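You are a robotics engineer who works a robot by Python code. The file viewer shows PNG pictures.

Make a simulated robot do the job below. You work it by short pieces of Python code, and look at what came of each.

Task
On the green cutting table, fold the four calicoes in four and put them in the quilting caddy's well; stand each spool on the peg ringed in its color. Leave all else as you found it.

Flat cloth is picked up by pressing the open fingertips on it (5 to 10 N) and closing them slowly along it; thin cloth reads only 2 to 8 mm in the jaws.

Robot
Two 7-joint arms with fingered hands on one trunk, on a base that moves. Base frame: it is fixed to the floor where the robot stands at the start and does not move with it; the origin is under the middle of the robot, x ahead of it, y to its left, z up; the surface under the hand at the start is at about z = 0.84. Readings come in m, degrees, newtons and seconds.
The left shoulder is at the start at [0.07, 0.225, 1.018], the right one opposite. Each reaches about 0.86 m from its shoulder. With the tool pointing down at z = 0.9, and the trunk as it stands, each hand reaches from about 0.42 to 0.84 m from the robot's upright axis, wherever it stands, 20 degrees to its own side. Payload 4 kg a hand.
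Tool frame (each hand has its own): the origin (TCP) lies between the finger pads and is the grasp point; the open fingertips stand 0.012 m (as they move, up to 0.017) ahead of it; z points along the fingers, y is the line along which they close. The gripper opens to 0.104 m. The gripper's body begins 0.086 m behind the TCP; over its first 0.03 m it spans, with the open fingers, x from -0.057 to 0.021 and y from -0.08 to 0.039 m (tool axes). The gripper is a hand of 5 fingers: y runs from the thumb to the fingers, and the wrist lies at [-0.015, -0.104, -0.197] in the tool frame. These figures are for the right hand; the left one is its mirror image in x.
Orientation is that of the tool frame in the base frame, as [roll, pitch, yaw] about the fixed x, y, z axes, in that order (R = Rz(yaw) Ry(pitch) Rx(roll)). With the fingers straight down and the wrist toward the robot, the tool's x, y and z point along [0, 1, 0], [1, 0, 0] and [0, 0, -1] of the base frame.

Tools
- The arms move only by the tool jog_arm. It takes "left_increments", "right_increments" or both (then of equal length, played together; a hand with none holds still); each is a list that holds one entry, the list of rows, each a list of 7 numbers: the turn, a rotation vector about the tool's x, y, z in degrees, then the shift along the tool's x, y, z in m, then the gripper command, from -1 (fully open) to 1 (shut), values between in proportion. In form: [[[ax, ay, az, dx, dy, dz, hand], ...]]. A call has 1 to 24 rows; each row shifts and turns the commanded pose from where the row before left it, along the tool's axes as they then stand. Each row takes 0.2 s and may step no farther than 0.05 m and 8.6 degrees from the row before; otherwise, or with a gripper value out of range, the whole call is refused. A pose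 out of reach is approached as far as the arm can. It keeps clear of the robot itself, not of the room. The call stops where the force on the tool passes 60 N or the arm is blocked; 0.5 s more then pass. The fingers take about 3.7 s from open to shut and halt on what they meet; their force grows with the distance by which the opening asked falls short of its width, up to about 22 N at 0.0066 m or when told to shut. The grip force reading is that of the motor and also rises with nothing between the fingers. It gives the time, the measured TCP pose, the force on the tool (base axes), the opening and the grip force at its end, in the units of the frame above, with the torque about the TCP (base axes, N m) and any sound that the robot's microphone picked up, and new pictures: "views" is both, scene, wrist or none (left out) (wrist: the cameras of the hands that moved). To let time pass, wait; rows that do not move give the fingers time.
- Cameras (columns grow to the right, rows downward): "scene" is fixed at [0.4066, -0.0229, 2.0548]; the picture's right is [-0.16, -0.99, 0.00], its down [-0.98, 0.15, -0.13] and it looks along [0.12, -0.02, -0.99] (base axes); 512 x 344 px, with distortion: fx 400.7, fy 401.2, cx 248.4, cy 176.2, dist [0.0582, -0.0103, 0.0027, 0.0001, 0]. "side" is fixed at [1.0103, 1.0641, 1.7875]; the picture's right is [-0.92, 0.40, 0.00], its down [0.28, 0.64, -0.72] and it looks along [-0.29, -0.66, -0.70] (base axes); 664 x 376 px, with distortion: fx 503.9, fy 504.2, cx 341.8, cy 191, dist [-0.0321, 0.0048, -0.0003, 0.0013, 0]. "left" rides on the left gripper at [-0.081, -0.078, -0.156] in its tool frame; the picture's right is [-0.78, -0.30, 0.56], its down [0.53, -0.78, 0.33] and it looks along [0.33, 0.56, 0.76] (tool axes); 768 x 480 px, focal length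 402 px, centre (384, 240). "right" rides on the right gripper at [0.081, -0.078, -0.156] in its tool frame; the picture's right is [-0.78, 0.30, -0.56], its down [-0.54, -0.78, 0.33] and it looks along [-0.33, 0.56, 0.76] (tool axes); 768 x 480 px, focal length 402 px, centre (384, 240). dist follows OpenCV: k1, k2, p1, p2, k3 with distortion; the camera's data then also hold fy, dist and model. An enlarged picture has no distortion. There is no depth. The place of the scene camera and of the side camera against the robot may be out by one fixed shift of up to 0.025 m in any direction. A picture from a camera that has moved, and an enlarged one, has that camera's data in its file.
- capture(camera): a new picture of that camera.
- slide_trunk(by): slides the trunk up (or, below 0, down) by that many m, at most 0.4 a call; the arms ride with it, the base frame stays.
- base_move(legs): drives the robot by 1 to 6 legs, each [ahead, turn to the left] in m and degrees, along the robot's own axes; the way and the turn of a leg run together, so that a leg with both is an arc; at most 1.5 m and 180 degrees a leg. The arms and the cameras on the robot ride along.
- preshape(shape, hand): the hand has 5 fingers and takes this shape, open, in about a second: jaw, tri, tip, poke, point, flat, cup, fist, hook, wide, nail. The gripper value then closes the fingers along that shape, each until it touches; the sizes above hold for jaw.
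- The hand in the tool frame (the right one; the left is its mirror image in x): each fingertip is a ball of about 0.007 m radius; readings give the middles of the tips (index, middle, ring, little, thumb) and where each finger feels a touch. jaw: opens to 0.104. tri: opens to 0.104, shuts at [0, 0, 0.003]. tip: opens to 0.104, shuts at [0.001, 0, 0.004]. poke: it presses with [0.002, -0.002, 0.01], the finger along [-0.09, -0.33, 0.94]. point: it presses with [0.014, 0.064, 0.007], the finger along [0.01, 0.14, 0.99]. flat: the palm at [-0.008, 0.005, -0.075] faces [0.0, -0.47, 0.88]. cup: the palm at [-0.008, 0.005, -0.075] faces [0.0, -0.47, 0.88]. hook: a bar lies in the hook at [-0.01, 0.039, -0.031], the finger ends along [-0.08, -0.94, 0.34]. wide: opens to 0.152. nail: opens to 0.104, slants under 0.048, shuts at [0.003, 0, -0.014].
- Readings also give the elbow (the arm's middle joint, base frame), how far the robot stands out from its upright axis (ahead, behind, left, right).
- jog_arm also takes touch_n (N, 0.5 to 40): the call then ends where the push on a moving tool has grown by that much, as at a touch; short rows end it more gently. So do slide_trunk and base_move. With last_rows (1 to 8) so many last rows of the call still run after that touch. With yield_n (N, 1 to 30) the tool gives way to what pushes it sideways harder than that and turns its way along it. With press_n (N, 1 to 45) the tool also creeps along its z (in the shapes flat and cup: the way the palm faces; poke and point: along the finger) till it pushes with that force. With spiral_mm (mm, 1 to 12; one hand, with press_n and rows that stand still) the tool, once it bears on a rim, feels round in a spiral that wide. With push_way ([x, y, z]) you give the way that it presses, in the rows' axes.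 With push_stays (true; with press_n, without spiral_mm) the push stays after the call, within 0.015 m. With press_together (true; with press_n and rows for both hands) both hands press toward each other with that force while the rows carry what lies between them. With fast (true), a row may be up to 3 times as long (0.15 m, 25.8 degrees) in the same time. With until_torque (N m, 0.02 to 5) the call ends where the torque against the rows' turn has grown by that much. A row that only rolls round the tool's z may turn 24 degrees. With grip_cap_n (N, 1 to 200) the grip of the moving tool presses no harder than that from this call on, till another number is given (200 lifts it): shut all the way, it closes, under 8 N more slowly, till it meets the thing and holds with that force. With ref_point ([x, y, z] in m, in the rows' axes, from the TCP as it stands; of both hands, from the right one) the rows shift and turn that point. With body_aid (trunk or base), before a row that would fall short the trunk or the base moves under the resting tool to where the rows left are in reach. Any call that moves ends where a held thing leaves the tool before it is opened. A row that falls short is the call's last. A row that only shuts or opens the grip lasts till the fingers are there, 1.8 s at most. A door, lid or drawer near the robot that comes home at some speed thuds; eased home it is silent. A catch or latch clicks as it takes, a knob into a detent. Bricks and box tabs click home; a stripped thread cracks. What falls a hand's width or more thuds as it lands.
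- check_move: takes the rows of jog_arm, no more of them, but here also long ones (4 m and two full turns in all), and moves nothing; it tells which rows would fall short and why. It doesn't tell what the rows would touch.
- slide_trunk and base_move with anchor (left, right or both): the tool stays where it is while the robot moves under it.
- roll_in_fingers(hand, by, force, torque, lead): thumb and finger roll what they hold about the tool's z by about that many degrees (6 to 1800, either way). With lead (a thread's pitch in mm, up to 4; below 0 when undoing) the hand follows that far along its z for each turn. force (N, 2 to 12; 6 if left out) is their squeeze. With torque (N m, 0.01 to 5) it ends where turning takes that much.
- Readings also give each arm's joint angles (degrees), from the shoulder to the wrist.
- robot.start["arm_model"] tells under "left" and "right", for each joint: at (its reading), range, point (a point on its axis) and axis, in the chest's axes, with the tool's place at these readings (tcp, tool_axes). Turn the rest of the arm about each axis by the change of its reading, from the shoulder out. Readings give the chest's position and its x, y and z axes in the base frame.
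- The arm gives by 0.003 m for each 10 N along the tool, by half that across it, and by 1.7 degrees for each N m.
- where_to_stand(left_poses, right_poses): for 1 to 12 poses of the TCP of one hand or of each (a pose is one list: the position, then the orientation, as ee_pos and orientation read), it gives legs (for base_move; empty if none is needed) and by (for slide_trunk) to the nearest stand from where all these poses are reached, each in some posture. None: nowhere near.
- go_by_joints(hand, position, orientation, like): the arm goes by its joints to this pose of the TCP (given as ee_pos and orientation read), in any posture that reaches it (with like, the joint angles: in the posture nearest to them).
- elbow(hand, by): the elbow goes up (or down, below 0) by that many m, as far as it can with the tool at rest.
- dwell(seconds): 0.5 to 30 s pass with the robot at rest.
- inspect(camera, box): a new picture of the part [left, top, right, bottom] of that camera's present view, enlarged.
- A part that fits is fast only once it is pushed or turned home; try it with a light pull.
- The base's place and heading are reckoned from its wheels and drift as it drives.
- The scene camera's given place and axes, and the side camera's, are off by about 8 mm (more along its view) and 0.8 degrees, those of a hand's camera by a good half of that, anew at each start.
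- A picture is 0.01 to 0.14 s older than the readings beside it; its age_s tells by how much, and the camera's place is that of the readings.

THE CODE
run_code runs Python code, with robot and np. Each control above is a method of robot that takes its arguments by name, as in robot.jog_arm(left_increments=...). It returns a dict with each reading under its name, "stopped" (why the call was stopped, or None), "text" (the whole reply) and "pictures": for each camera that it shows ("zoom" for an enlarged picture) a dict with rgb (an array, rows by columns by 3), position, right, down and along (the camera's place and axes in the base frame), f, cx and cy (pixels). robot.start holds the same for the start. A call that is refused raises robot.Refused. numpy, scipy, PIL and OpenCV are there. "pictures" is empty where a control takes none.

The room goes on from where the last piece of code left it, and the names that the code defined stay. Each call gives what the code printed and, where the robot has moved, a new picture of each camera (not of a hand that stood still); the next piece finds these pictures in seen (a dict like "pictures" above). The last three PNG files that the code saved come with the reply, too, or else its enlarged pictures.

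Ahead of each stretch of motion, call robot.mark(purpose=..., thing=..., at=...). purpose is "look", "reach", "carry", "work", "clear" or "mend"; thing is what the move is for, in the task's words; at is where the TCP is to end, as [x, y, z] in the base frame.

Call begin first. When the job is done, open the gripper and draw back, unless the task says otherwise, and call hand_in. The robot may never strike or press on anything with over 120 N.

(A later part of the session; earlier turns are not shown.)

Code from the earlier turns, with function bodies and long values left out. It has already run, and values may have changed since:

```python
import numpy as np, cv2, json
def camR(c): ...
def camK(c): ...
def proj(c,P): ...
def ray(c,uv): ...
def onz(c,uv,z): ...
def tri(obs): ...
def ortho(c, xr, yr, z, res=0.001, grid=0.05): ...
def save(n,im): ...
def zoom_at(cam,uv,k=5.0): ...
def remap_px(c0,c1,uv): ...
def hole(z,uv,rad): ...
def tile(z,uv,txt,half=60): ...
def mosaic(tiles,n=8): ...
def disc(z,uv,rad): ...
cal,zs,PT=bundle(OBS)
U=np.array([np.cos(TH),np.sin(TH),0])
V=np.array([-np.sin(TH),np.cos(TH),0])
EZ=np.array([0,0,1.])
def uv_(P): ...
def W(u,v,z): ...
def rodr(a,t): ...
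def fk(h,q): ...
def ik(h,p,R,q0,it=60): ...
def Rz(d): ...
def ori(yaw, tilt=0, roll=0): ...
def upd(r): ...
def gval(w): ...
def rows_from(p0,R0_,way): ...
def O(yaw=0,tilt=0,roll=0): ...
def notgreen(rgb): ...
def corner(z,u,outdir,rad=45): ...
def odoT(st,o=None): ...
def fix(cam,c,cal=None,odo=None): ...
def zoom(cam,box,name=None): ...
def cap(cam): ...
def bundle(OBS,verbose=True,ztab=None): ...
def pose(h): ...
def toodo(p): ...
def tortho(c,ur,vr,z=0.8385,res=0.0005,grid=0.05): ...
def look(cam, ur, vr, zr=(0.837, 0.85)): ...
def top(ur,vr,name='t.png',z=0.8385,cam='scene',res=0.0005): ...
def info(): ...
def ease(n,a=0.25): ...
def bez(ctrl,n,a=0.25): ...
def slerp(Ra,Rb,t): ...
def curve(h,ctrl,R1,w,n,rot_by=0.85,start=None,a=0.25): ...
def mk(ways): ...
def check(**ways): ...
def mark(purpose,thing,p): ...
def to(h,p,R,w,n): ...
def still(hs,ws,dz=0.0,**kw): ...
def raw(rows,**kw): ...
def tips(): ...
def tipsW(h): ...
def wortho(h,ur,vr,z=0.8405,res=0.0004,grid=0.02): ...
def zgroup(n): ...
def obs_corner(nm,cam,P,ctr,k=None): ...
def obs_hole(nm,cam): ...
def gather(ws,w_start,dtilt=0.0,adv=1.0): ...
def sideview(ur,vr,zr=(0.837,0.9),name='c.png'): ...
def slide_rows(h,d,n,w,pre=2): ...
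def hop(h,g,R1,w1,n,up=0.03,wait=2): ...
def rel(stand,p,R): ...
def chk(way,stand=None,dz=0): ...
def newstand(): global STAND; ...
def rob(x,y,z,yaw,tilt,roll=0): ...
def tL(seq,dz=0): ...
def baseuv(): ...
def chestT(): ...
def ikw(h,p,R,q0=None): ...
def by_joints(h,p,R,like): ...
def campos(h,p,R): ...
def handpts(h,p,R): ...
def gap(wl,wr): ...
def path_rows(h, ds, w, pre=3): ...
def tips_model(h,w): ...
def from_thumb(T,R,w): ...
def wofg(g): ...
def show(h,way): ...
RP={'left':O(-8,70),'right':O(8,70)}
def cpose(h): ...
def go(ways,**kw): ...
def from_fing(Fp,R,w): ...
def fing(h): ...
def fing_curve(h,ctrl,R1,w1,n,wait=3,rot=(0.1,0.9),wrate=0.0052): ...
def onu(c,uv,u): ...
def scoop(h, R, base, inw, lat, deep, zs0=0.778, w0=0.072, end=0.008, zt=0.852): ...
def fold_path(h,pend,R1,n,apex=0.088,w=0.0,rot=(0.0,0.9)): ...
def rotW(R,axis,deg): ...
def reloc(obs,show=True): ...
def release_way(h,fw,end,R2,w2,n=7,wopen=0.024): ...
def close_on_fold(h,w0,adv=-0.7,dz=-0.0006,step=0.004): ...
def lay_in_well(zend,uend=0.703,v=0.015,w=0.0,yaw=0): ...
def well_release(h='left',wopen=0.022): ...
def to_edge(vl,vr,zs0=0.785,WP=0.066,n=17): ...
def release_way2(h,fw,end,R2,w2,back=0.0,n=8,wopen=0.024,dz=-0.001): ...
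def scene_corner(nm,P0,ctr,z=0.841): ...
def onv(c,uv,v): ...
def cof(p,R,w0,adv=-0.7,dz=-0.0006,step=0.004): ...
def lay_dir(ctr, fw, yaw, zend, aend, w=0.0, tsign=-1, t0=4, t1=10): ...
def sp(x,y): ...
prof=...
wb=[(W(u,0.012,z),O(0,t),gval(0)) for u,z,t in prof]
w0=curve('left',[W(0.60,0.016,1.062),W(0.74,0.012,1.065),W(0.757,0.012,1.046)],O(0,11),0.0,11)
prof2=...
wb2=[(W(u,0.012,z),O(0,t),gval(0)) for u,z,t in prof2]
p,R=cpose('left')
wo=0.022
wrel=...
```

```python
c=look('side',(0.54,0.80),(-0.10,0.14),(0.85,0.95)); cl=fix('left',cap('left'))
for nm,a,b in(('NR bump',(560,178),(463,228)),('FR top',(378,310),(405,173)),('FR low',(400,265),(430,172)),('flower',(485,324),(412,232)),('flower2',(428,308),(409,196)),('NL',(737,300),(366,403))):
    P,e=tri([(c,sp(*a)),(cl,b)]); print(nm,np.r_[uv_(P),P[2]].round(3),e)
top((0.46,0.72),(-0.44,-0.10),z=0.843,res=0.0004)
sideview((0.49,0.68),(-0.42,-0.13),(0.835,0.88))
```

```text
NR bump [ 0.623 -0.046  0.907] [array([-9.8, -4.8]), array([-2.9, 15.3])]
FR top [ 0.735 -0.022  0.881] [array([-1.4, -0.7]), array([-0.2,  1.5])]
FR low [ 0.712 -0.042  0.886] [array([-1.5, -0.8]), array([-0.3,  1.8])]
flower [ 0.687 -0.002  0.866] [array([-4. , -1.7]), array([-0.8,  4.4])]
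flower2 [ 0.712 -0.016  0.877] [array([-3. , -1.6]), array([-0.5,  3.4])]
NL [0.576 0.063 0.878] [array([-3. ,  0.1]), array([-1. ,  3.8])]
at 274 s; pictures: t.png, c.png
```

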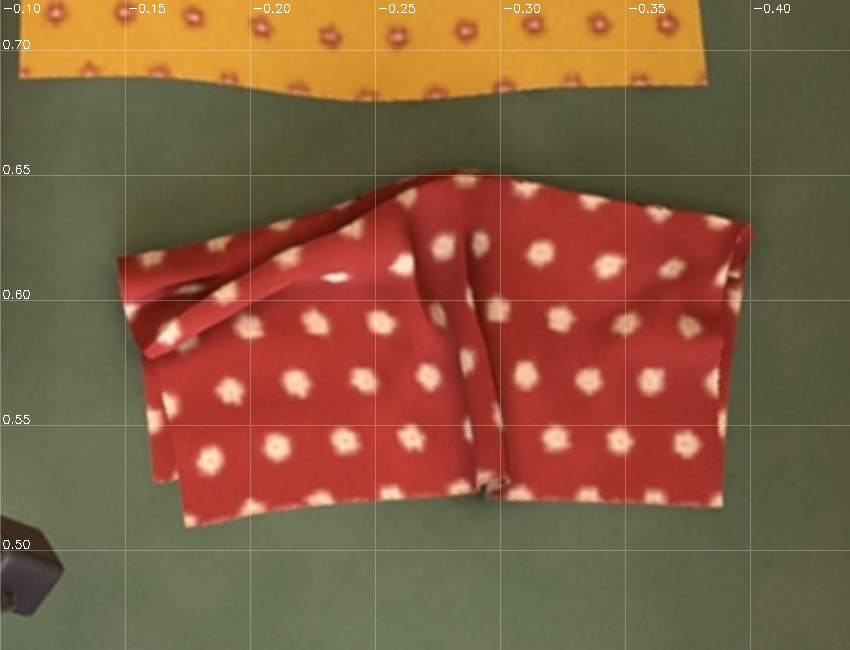

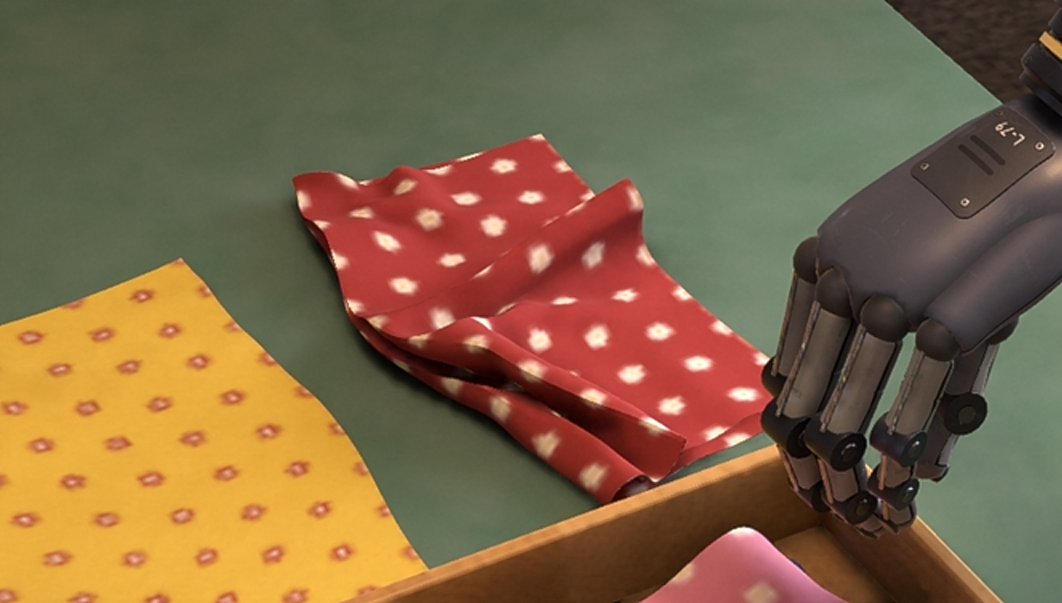

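```python
pre={h:fix(h,cap(h)) for h in('left','right')}
mark('mend','red calico',W(0.56,-0.195,0.856))
r=upd(robot.base_move(legs=[[-0.185,0]],anchor='both')); print(r['stopped']); newstand(); info(); print(baseuv())
cW=W(0.66,0.017,0.8966)
obs=[obs_corner('wNR','left',PT['wNR'],cW),obs_corner('wFR','left',PT['wFR'],cW),obs_corner('yNL','left',PT['yNL'],W(0.83,-0.25,0.84)),obs_corner('yFR','right',PT['yFR'],W(0.83,-0.25,0.84))]
reloc(obs); print(baseuv())
```

```text
None
left uvz [ 0.5784 -0.007   0.9428] F [-3.6, -1.8, 0.2] w 0.0238 g 0.0 q [60.2, 45.3, -29.5, 56.5, 55.1, -62.7, -6.9] elbow z 1.037
right uvz [ 0.5758 -0.7598  0.9535] F [1.9, 1.3, 1.6] w 0.0112 g 0.1 q [73.8, 26.6, -37.9, 40.8, 77.5, -82.8, -54.4] elbow z 1.072
stopped None clock 278.7
(array([-0.1215, -0.4928]), np.float64(-0.23526572958761705))
odo change mm/deg [ 3.84 -0.43  0.16] res mm [-1.7 -4.   1.8  1.2  3.4  1.4  0.9 -0.6]
(array([-0.1177, -0.4937]), np.float64(-0.07594074000394446))
at 279 s; pictures: scene, right, left, side, m.png
```

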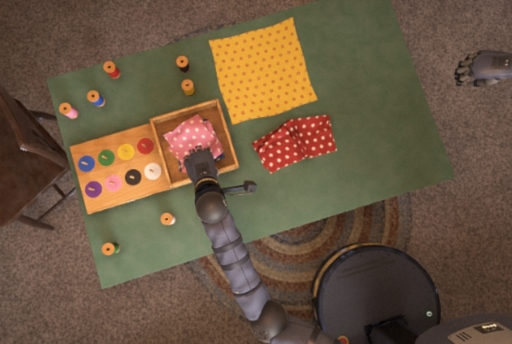

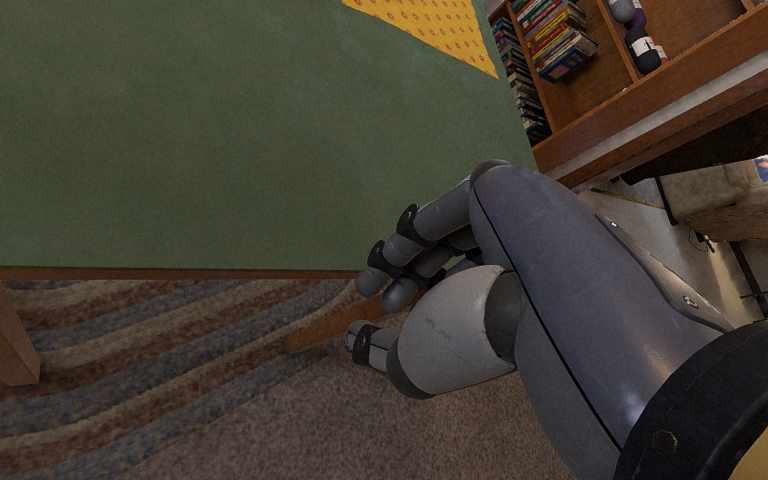

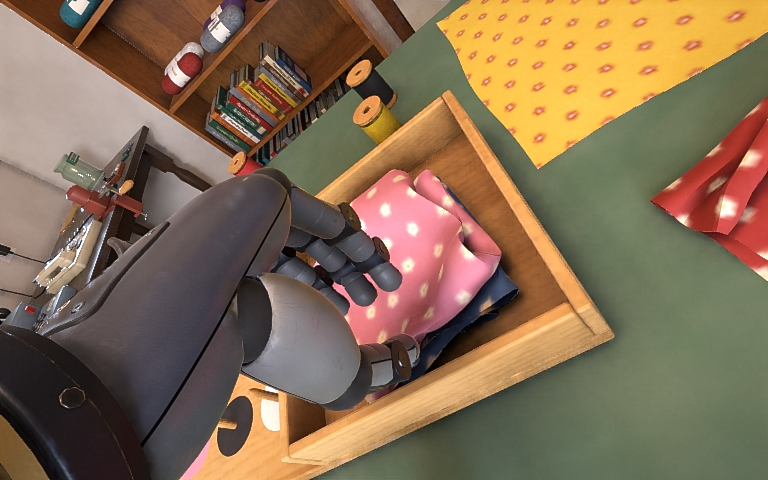

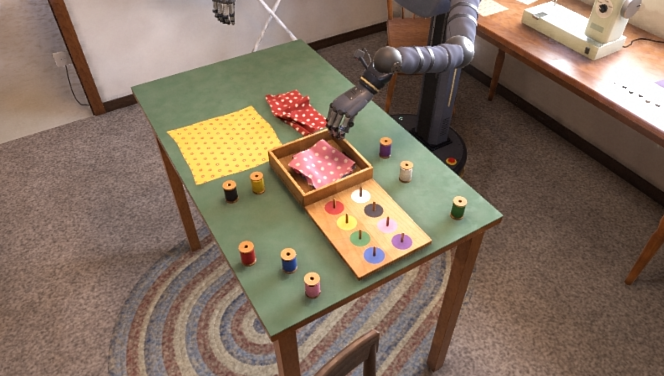

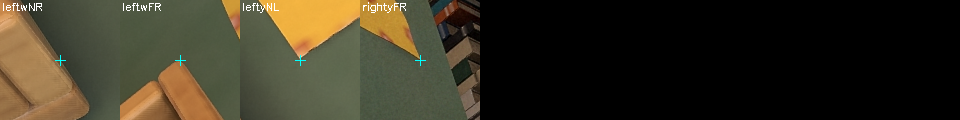

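```python
cY=W(0.83,-0.25,0.84)
z=zoom_at('left',(605,338),5); zf=fix('left',z); im=z['rgb'].copy(); u=proj(zf,PT['wNR'])[0]; cv2.circle(im,(int(u[0]),int(u[1])),4,(0,255,255),-1); save('a.png',im)
obs=[obs_corner('yNL','left',PT['yNL'],cY),obs_corner('yFL','left',PT['yFL'],cY),obs_corner('yFR','right',PT['yFR'],cY),obs_corner('yNR','right',PT['yNR'],cY),obs_hole('yellow','left') if obs_hole.__code__.co_argcount==2 else None]
reloc(obs); print(baseuv())
top((0.53,1.0),(-0.42,0.16),z=0.841,res=0.0006)
```

```text
odo change mm/deg [-1.42 -6.51  0.3 ] res mm [-0.2 -0.   1.2  0.6  2.6 -0.3  0.2  0.4]
(array([-0.12, -0.5 ]), np.float64(0.22144084709818745))
at 279 s; pictures: a.png, m.png, t.png
```

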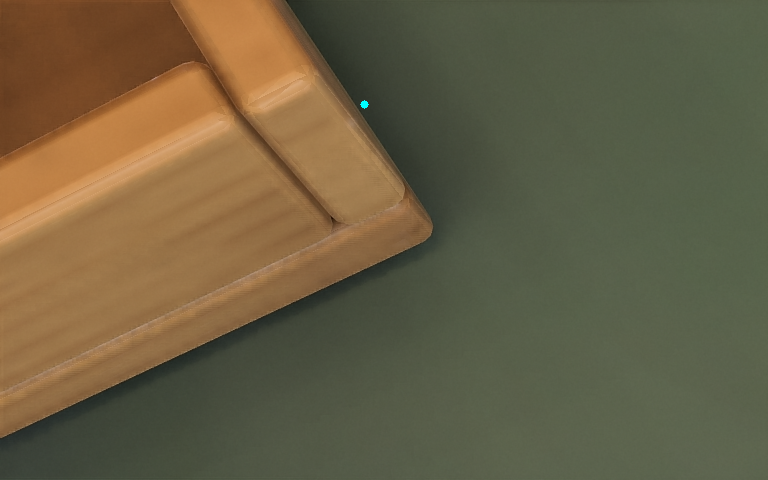

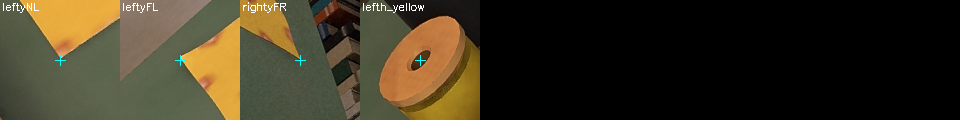

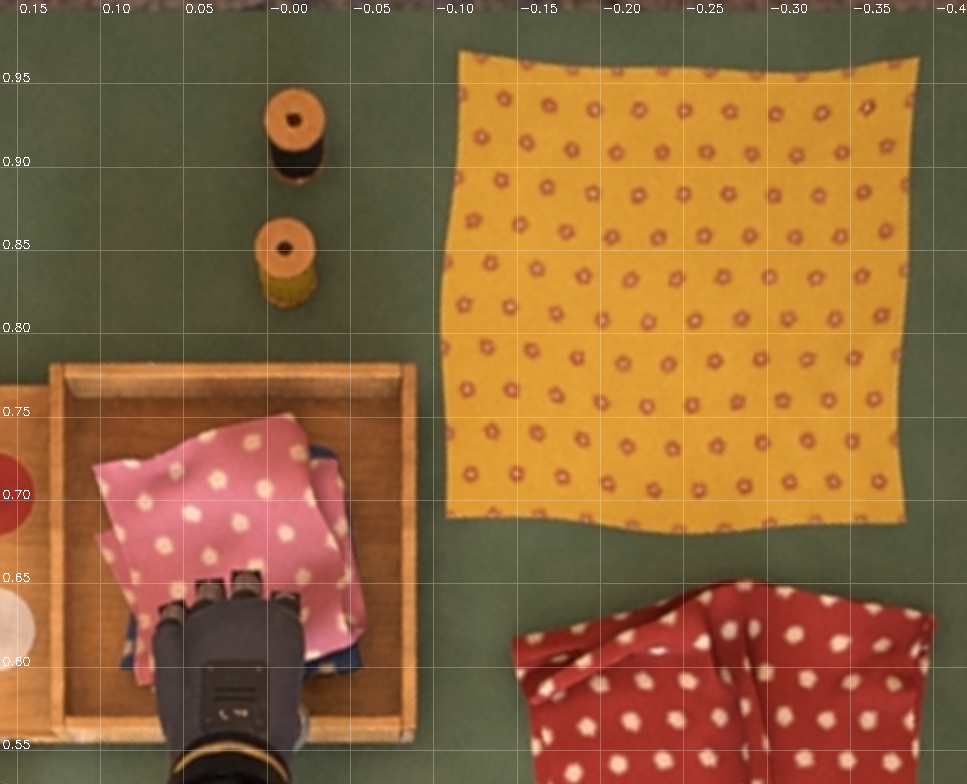

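```python
RD={'left':O(-24,-7),'right':O(24,-7)}
PC={'left':W(0.549,-0.200,0.858),'right':W(0.552,-0.364,0.858)}
ways={'left':curve('left',[W(0.565,-0.10,0.955),PC['left']+EZ*0.07,PC['left']],RD['left'],0.012,17),
      'right':curve('right',[W(0.565,-0.50,0.955),PC['right']+EZ*0.07,PC['right']],RD['right'],0.012,17)}
print(gap(ways['left'],ways['right']).round(3)); print(check(**ways))
for p,R,_ in ways['left'][:12]: print(np.r_[uv_(p),p[2]].round(3))
```

```text
[0.604 0.584 0.553 0.512 0.46  0.409 0.359 0.308 0.258 0.209 0.161 0.114 0.072 0.035 0.015 0.009 0.008]
left_increments 17 max step 0.0169 1.97
right_increments 17 max step 0.0311 2.45
every row is in reach
True
[ 0.575 -0.013  0.943]
[ 0.574 -0.021  0.944]
[ 0.573 -0.034  0.945]
[ 0.571 -0.05   0.946]
[ 0.569 -0.067  0.945]
[ 0.566 -0.083  0.944]
[ 0.564 -0.1    0.942]
[ 0.562 -0.116  0.938]
[ 0.559 -0.132  0.933]
[ 0.557 -0.148  0.927]
[ 0.555 -0.163  0.919]
[ 0.553 -0.176  0.909]
at 279 s; pictures: scene, side
```

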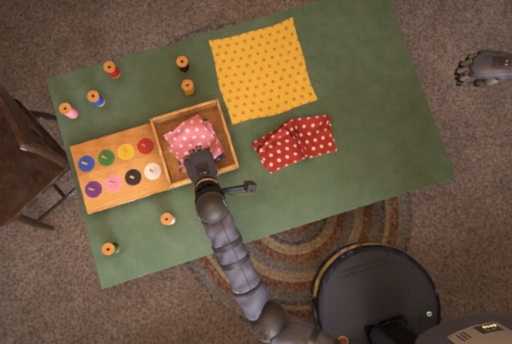

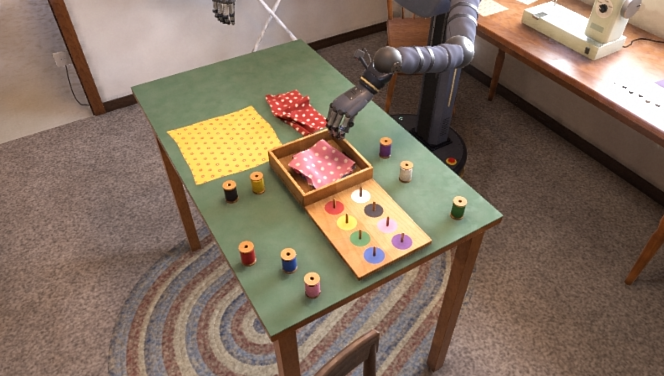

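```python
RD={'left':O(-26,-7,-7),'right':O(26,-7,7)}
ways={'left':curve('left',[W(0.565,-0.10,0.955),PC['left']+EZ*0.07,PC['left']],RD['left'],0.012,17),
      'right':curve('right',[W(0.565,-0.50,0.955),PC['right']+EZ*0.07,PC['right']],RD['right'],0.012,17)}
g_=gap(ways['left'],ways['right']); print(g_.min())
for h in ways:
    T=PC[h]+tips_model(h,0.012)@RD[h].T; print(h,[np.r_[uv_(t),t[2]].round(4).tolist() for t in T])
if g_.min()>0.025 and check(**ways):
    r=go(ways); info()
    e=ease(10,0.3)
    rows={'left':path_rows('left',np.array([-U*0.07*s+V*0.0*s for s in e]),0.012),'right':path_rows('right',np.array([-U*0.07*s-V*0.05*s for s in e]),0.012)}
    mark('mend','red calico',W(0.48,-0.20,0.855))
    r=raw(rows,press_n=5); info()
    save('a.png',wortho('left',(0.40,0.68),(-0.48,-0.12),z=0.843)); save('b.png',wortho('right',(0.40,0.68),(-0.48,-0.12),z=0.843))
    sideview((0.40,0.68),(-0.48,-0.13),(0.835,0.88))
```

```text
0.048
left [[0.5579, -0.2115, 0.8531], [0.565, -0.1962, 0.8511], [0.5729, -0.1807, 0.853], [0.5831, -0.1674, 0.8637], [0.5365, -0.1943, 0.8567]]
right [[0.5609, -0.3525, 0.8531], [0.568, -0.3678, 0.8511], [0.5759, -0.3833, 0.853], [0.5861, -0.3966, 0.8637], [0.5395, -0.3697, 0.8567]]
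left_increments 17 max step 0.0169 2.15
right_increments 17 max step 0.0311 2.39
every row is in reach
  > stops so far: 1, the hardest at 74 N
left uvz [ 0.5511 -0.199   0.8581] F [-0.9, -3.2, -1.0] w 0.0112 g 0.1 q [59.4, 31.1, -35.7, 54.6, 62.8, -75.4, -17.7] elbow z 1.008
right uvz [ 0.5528 -0.3647  0.857 ] F [1.4, 1.9, 1.4] w 0.0112 g 0.1 q [77.7, -15.8, -74.5, 23.1, 67.5, -55.7, 15.4] elbow z 1.08
stopped None clock 283.1
  > stops so far: 1, the hardest at 74 N
left uvz [ 0.4804 -0.1993  0.8549] F [2.7, -1.5, 0.3] w 0.0125 g 0.2 q [47.1, 41.2, -32.4, 78.8, 64.5, -77.7, -7.2] elbow z 0.98
right uvz [ 0.4821 -0.4146  0.8548] F [2.7, 0.4, 1.7] w 0.0121 g 0.1 q [72.6, 7.2, -78.2, 68.6, 58.4, -64.0, 38.9] elbow z 1.046
stopped None clock 286.2
at 286 s; pictures: scene, right, left, side, a.png, b.png, c.png
```

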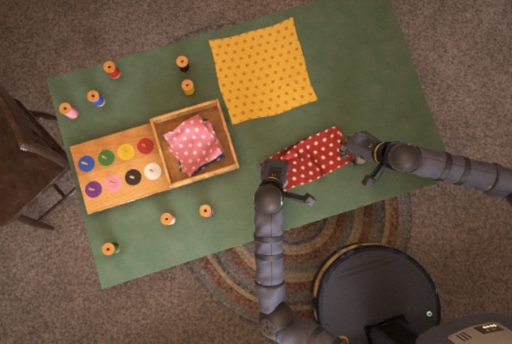

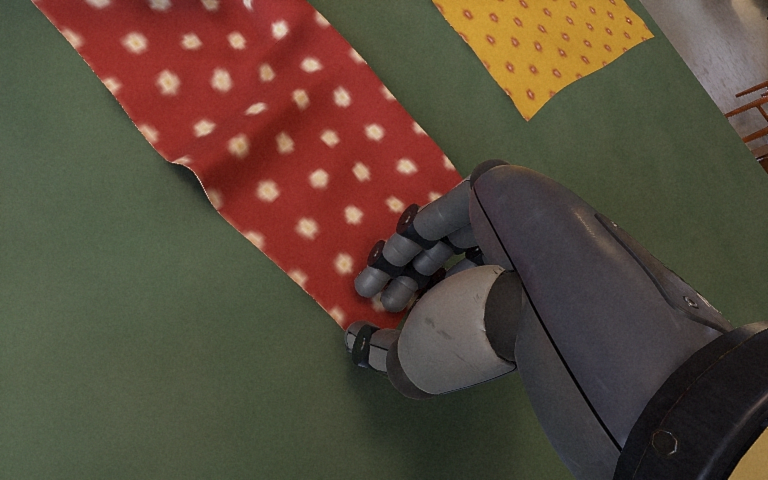

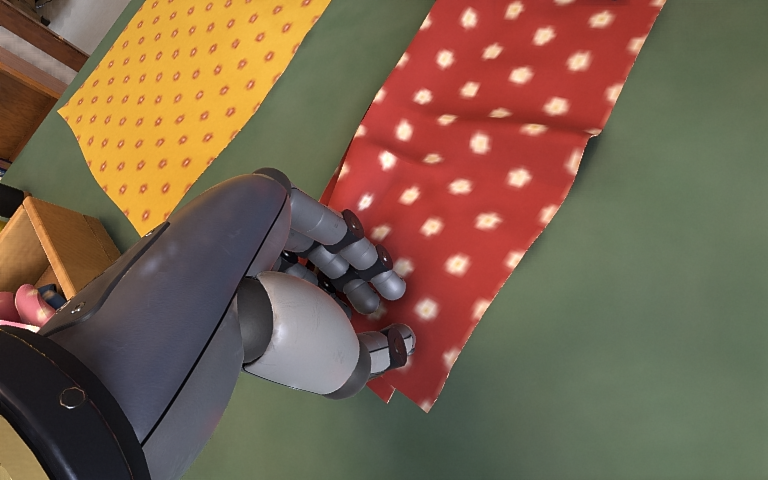

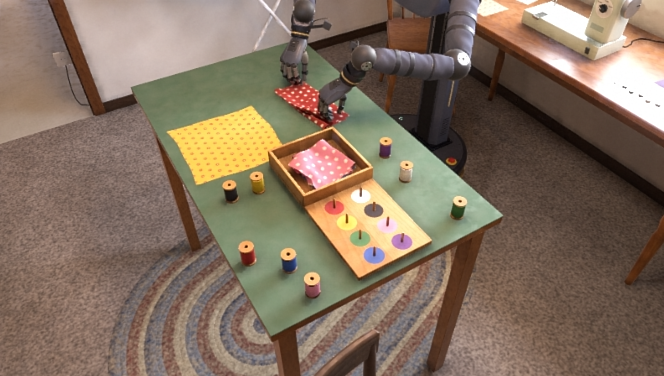

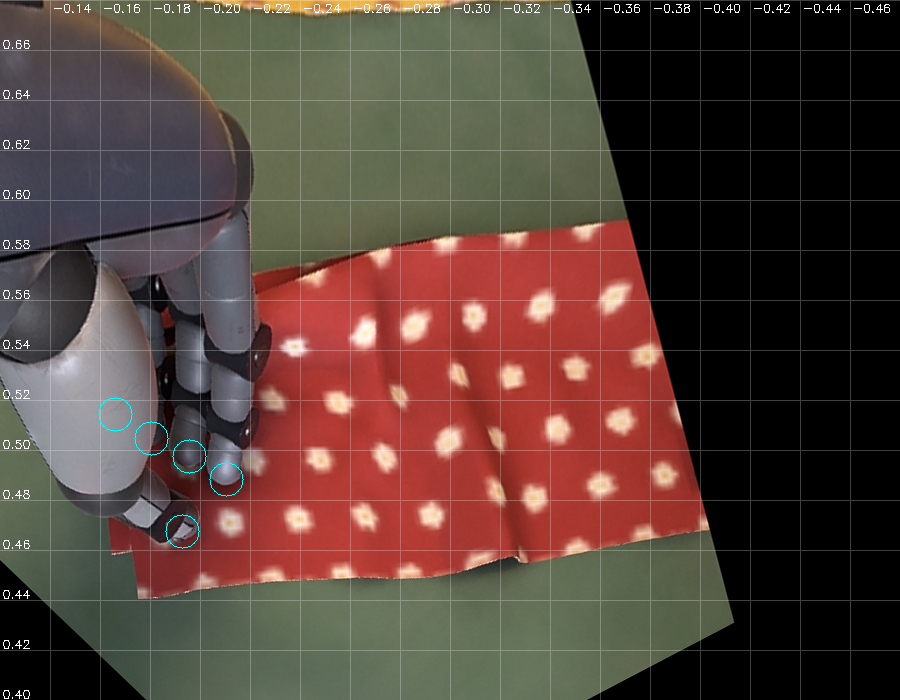

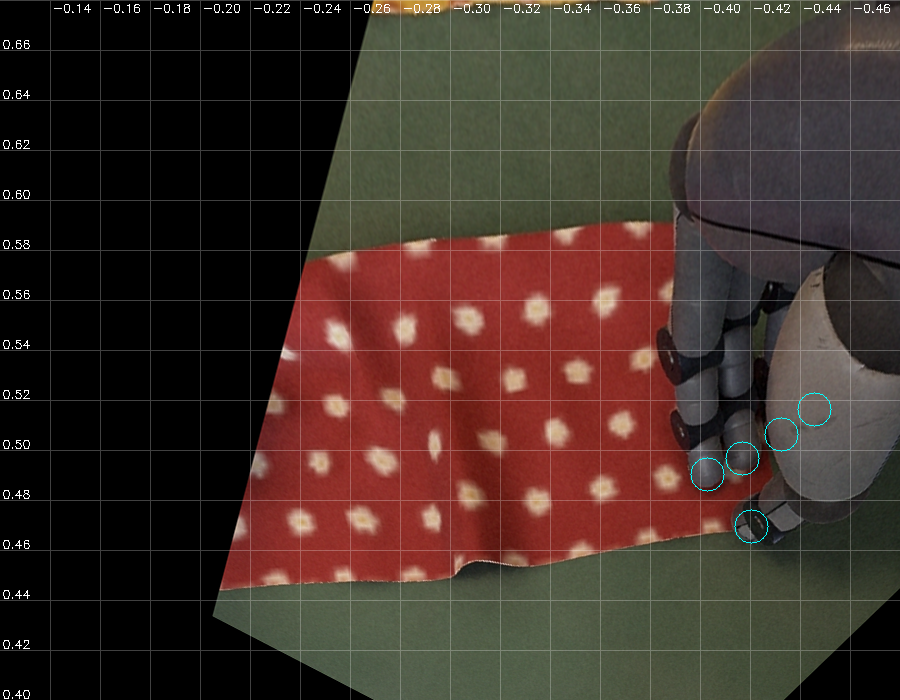

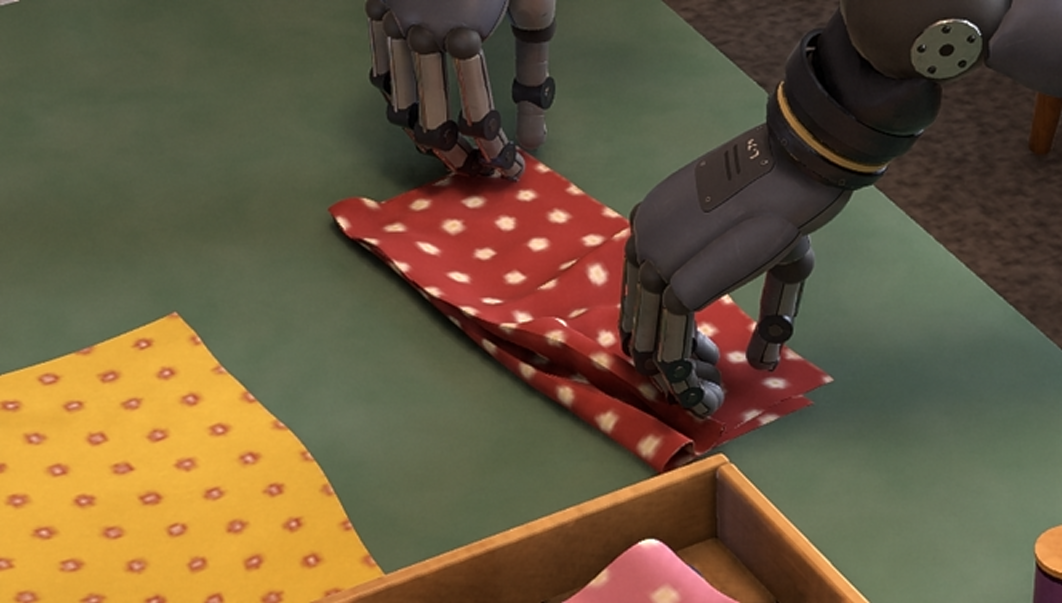

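```python
PC={'left':W(0.498,-0.212,0.859),'right':W(0.528,-0.388,0.858)}
ways={}
for h in PC:
    p,R=pose(h); ways[h]=curve(h,[p+EZ*0.025,PC[h]+EZ*0.025,PC[h]],RD[h],0.012,6)
print(gap(ways['left'],ways['right']).min())
# reach test for the later scoop at this place
tw={'left':[(from_thumb(W(0.288,-0.20,0.783),RP['left'],0.07),RP['left'])],'right':[(from_thumb(W(0.288,-0.41,0.783),RP['right'],0.07),RP['right'])]}
print(chk(tw))
r=go(ways); info()
e=ease(14,0.25)
rows={'left':path_rows('left',np.array([-U*0.115*s-V*0.02*s for s in e]),0.012,pre=4),'right':path_rows('right',np.array([-U*0.135*s-V*0.028*s for s in e]),0.012,pre=4)}
mark('mend','red calico',W(0.383,-0.232,0.855))
r=raw(rows,press_n=8); info()
save('a.png',wortho('left',(0.28,0.54),(-0.50,-0.14),z=0.843)); save('b.png',wortho('right',(0.28,0.54),(-0.50,-0.14),z=0.843))
top((0.28,0.54),(-0.50,-0.14),z=0.843)
```

```text
0.064
every row is in reach
  > stops so far: 1, the hardest at 74 N
left uvz [ 0.4981 -0.2121  0.8591] F [-0.7, -0.9, 0.2] w 0.011 g 0.1 q [50.3, 38.1, -33.7, 74.8, 63.1, -78.0, -7.5] elbow z 0.983
right uvz [ 0.5278 -0.3879  0.8577] F [0.9, 0.6, 2.0] w 0.0121 g 0.1 q [76.8, -3.8, -80.0, 46.1, 66.1, -59.2, 28.0] elbow z 1.068
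stopped None clock 288.1
  > stops so far: 1, the hardest at 74 N
left uvz [ 0.3829 -0.2331  0.8536] F [2.4, 0.2, 3.7] w 0.0121 g 0.1 q [32.5, 51.0, -28.5, 105.8, 64.0, -77.1, 8.1] elbow z 0.968
right uvz [ 0.3924 -0.4163  0.8541] F [1.1, 2.4, 3.2] w 0.0121 g 0.1 q [71.9, 14.1, -82.8, 91.8, 52.9, -70.0, 56.3] elbow z 1.042
stopped None clock 292.2
at 292 s; pictures: scene, right, left, side, a.png, b.png, t.png
```

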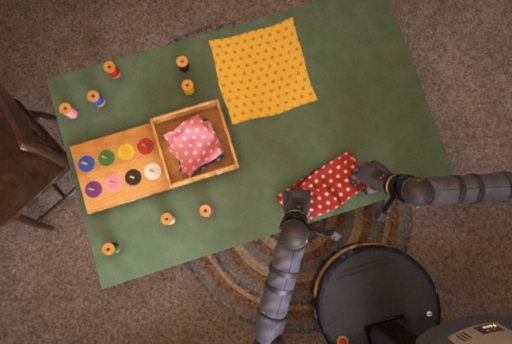

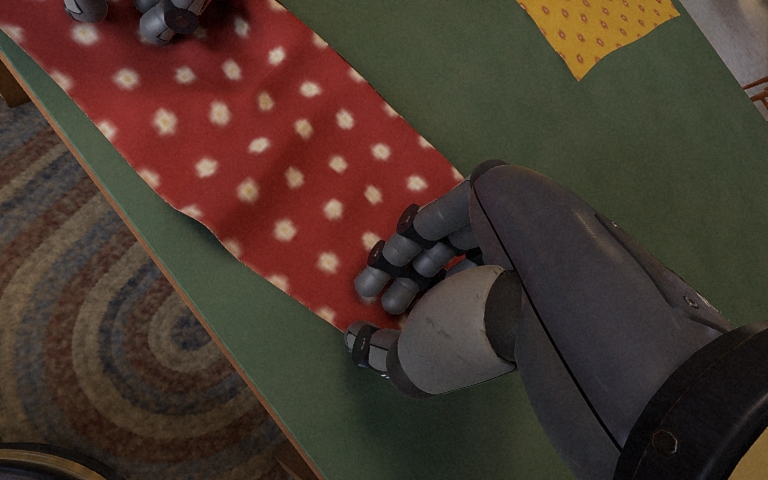

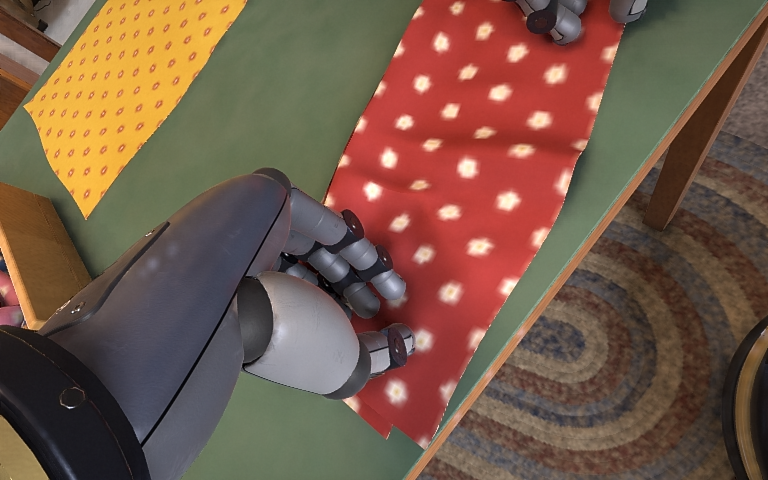

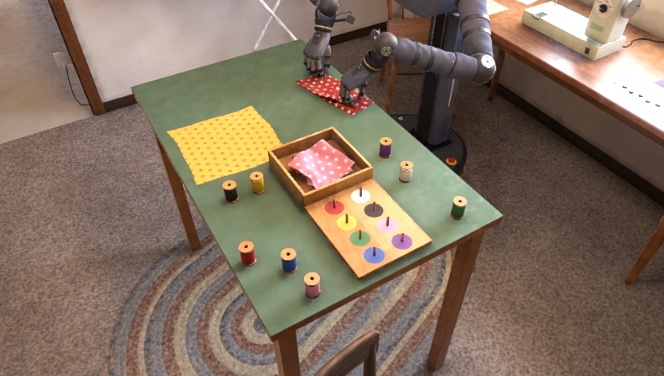

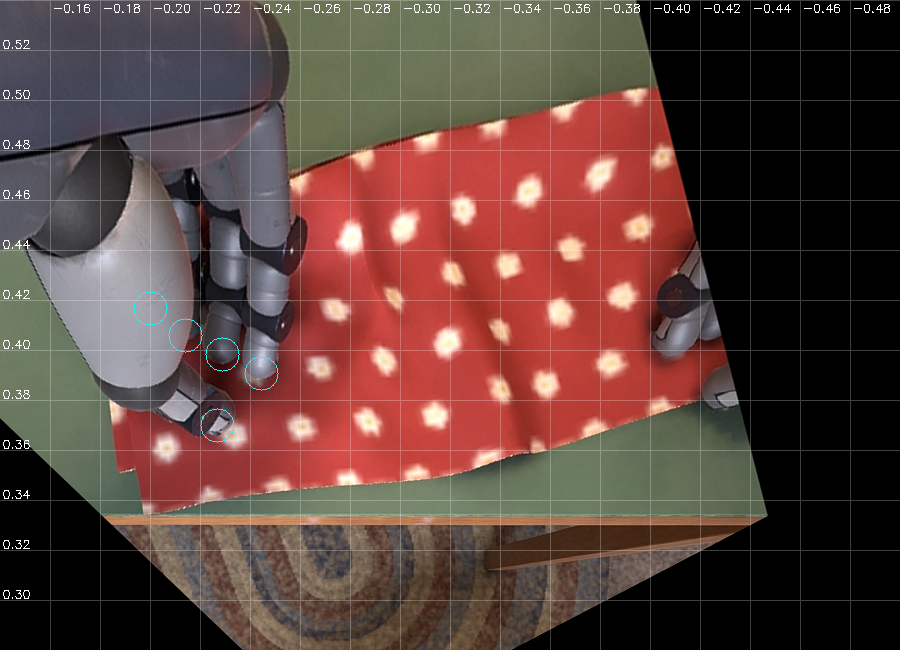

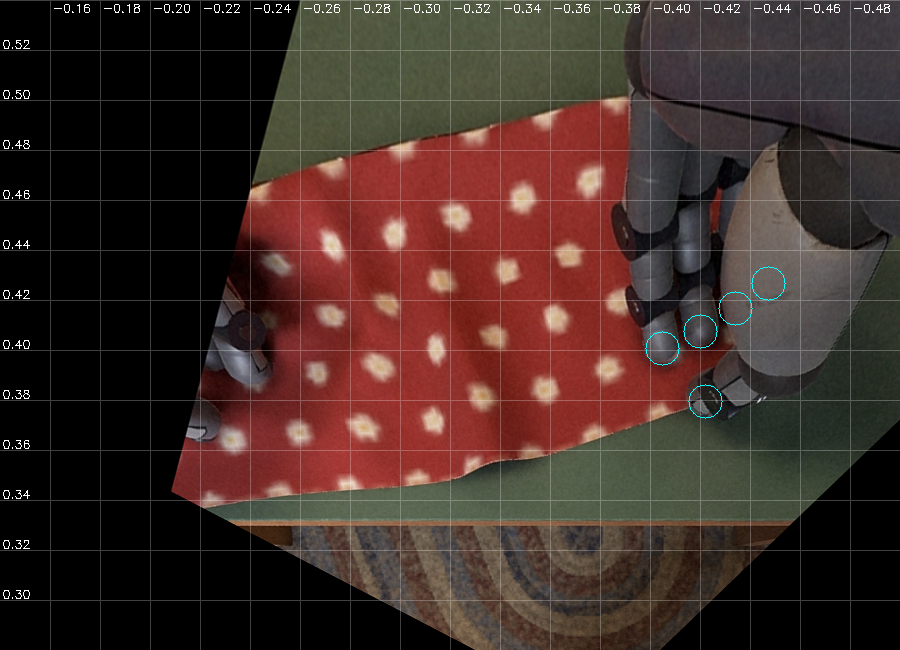

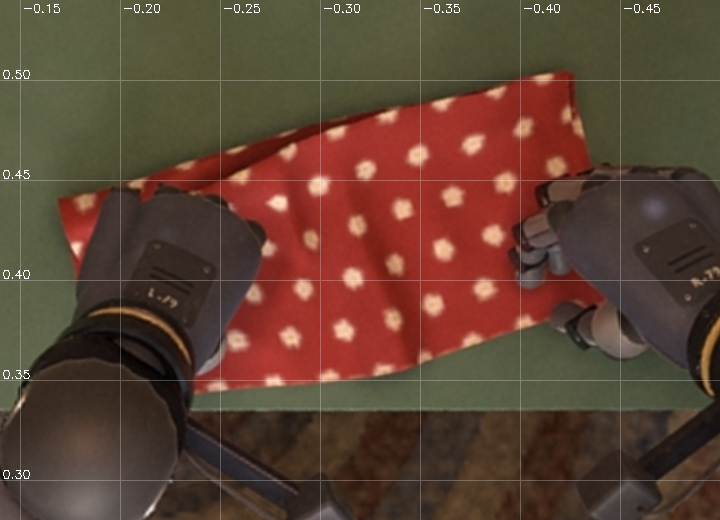

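```python
p,R=pose('right'); PCr=W(0.452,-0.392,0.858)
wr=curve('right',[p+EZ*0.03,PCr+EZ*0.03,PCr],RD['right'],0.012,7)+[(PCr-EZ*0.003,RD['right'],gval(0.012)),(PCr-EZ*0.0055,RD['right'],gval(0.012))]
pl,Rl=cpose('left'); print(np.r_[uv_(pl),pl[2]])
wl=[(pl,Rl,gval(0.012))]*7+[(np.r_[pl[:2],0.8535],Rl,gval(0.012)),(np.r_[pl[:2],0.8525],Rl,gval(0.012))]
print(gap(wl,wr))
if gap(wl,wr).min()>0.02:
    r=go({'left':wl,'right':wr}); info(); print(r['text'])
```

```text
[ 0.3829 -0.2331  0.8525]
[0.067 0.066 0.065 0.065 0.065 0.066 0.065 0.065 0.065]
  > stops so far: 1, the hardest at 74 N
left uvz [ 0.382  -0.2331  0.8548] F [1.3, 0.8, 4.7] w 0.0117 g 0.1 q [32.6, 51.0, -28.5, 105.9, 64.0, -77.2, 8.2] elbow z 0.968
right uvz [ 0.4514 -0.3909  0.8541] F [0.6, 1.9, 4.3] w 0.0119 g 0.1 q [72.9, 5.9, -80.6, 73.1, 56.8, -65.8, 45.4] elbow z 1.046
stopped None clock 294.7
clock: 294.7
left_ee_pos: [0.4085, -0.1829, 0.8548]
left_orientation: [-173.3, 6.8, 73.0]
left_contact_force: [1.3, 0.8, 4.7]
left_ft_torque: [0.15, 0.11, -0.09]
left_width: 0.0117
left_grip_force: 0.1
left_shape: jaw
left_fingertips: [[-0.0064, 0.0124, 0.0039], [0.0113, 0.0133, 0.004], [0.0273, 0.0129, 0.0002], [0.0433, 0.0152, -0.0123], [0.0002, -0.0142, 0.003]]
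left_joint angles: [32.6, 51.0, -28.5, 105.9, 64.0, -77.2, 8.2]
left_elbow: [0.074, -0.018, 0.968]
right_ee_pos: [0.4999, -0.3291, 0.8541]
right_orientation: [-172.7, -7.0, 123.5]
right_contact_force: [0.6, 1.9, 4.3]
right_ft_torque: [-0.16, 0.08, -0.05]
right_width: 0.0119
right_grip_force: 0.1
right_shape: jaw
right_fingertips: [[0.0064, 0.0127, 0.0037], [-0.0102, 0.0132, 0.0025], [-0.0268, 0.0142, -0.0002], [-0.042, 0.0162, -0.0119], [0.0001, -0.0139, 0.0026]]
right_joint angles: [72.9, 5.9, -80.6, 73.1, 56.8, -65.8, 45.4]
right_elbow: [0.366, -0.697, 1.046]
left joints allow a turn about the tool's z of: [170.0, -160.0]
right joints allow a turn about the tool's z of: [70.0, -80.0]
trunk travel left (down, up): [-0.635, 0.305]
robot x, y, heading: [-0.0498, -0.5193, 8.5]
stands out: [0.64, 0.27, 0.56, 0.31]
chest position: [-0.0663, -0.5207, 1.1421]
chest axes: [[0.9886, 0.1504, 0.0121], [-0.1504, 0.9886, 0.0002], [-0.012, -0.002, 0.9999]]
stops so far: 1, the hardest at 74 N
at 295 s; pictures: scene, right, side
```

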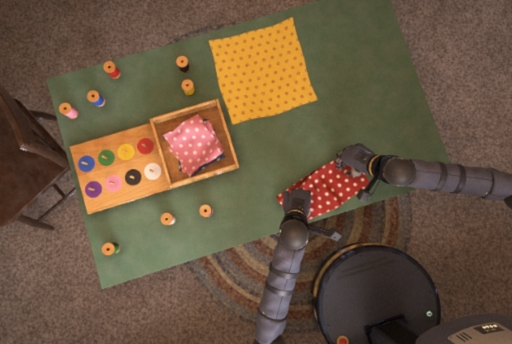

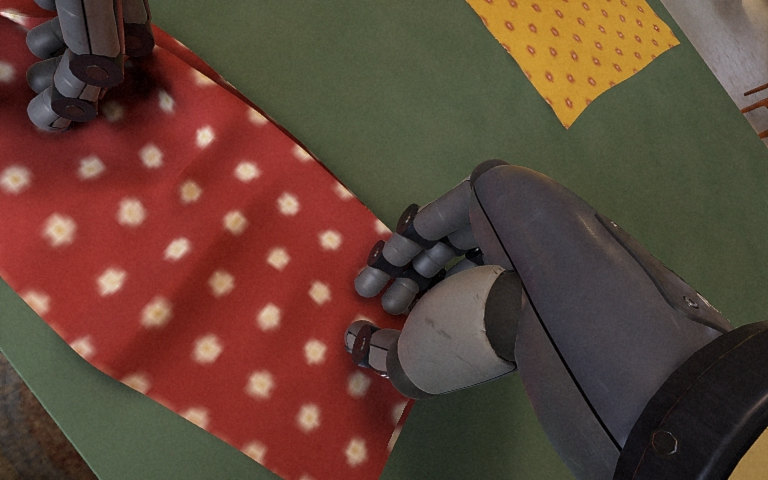

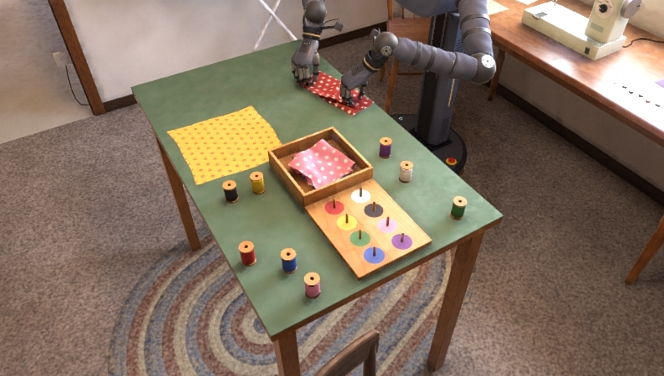

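```python
e=ease(14,0.25)
pl,Rl=cpose('left'); pr,Rr=cpose('right'); print(pl[2],pr[2])
wl=[(np.r_[pl[:2],0.852]-U*0.042*s,Rl,gval(0.012)) for s in np.r_[0,e]]
wr=[(np.r_[pr[:2],0.8505]-U*0.082*s-V*0.014*s,Rr,gval(0.012)) for s in np.r_[0,e]]
print(gap(wl,wr).min())
mark('mend','red calico',wr[-1][0])
r=go({'left':wl,'right':wr}); info()
save('a.png',wortho('left',(0.26,0.50),(-0.48,-0.14),z=0.843)); save('b.png',wortho('right',(0.26,0.50),(-0.48,-0.14),z=0.843))
top((0.26,0.50),(-0.48,-0.14),z=0.843)
```

```text
0.85339 0.85281
0.06
  > stops so far: 1, the hardest at 74 N
left uvz [ 0.341  -0.2334  0.854 ] F [2.8, -0.4, 8.5] w 0.0125 g 0.0 q [25.5, 56.6, -25.5, 114.9, 64.8, -74.8, 12.3] elbow z 0.977
right uvz [ 0.3708 -0.4049  0.8542] F [2.4, 2.3, 8.5] w 0.0121 g 0.1 q [70.9, 13.2, -82.8, 95.0, 50.8, -72.1, 59.7] elbow z 1.036
stopped None clock 298.4
at 298 s; pictures: scene, right, left, side, a.png, b.png, t.png
```

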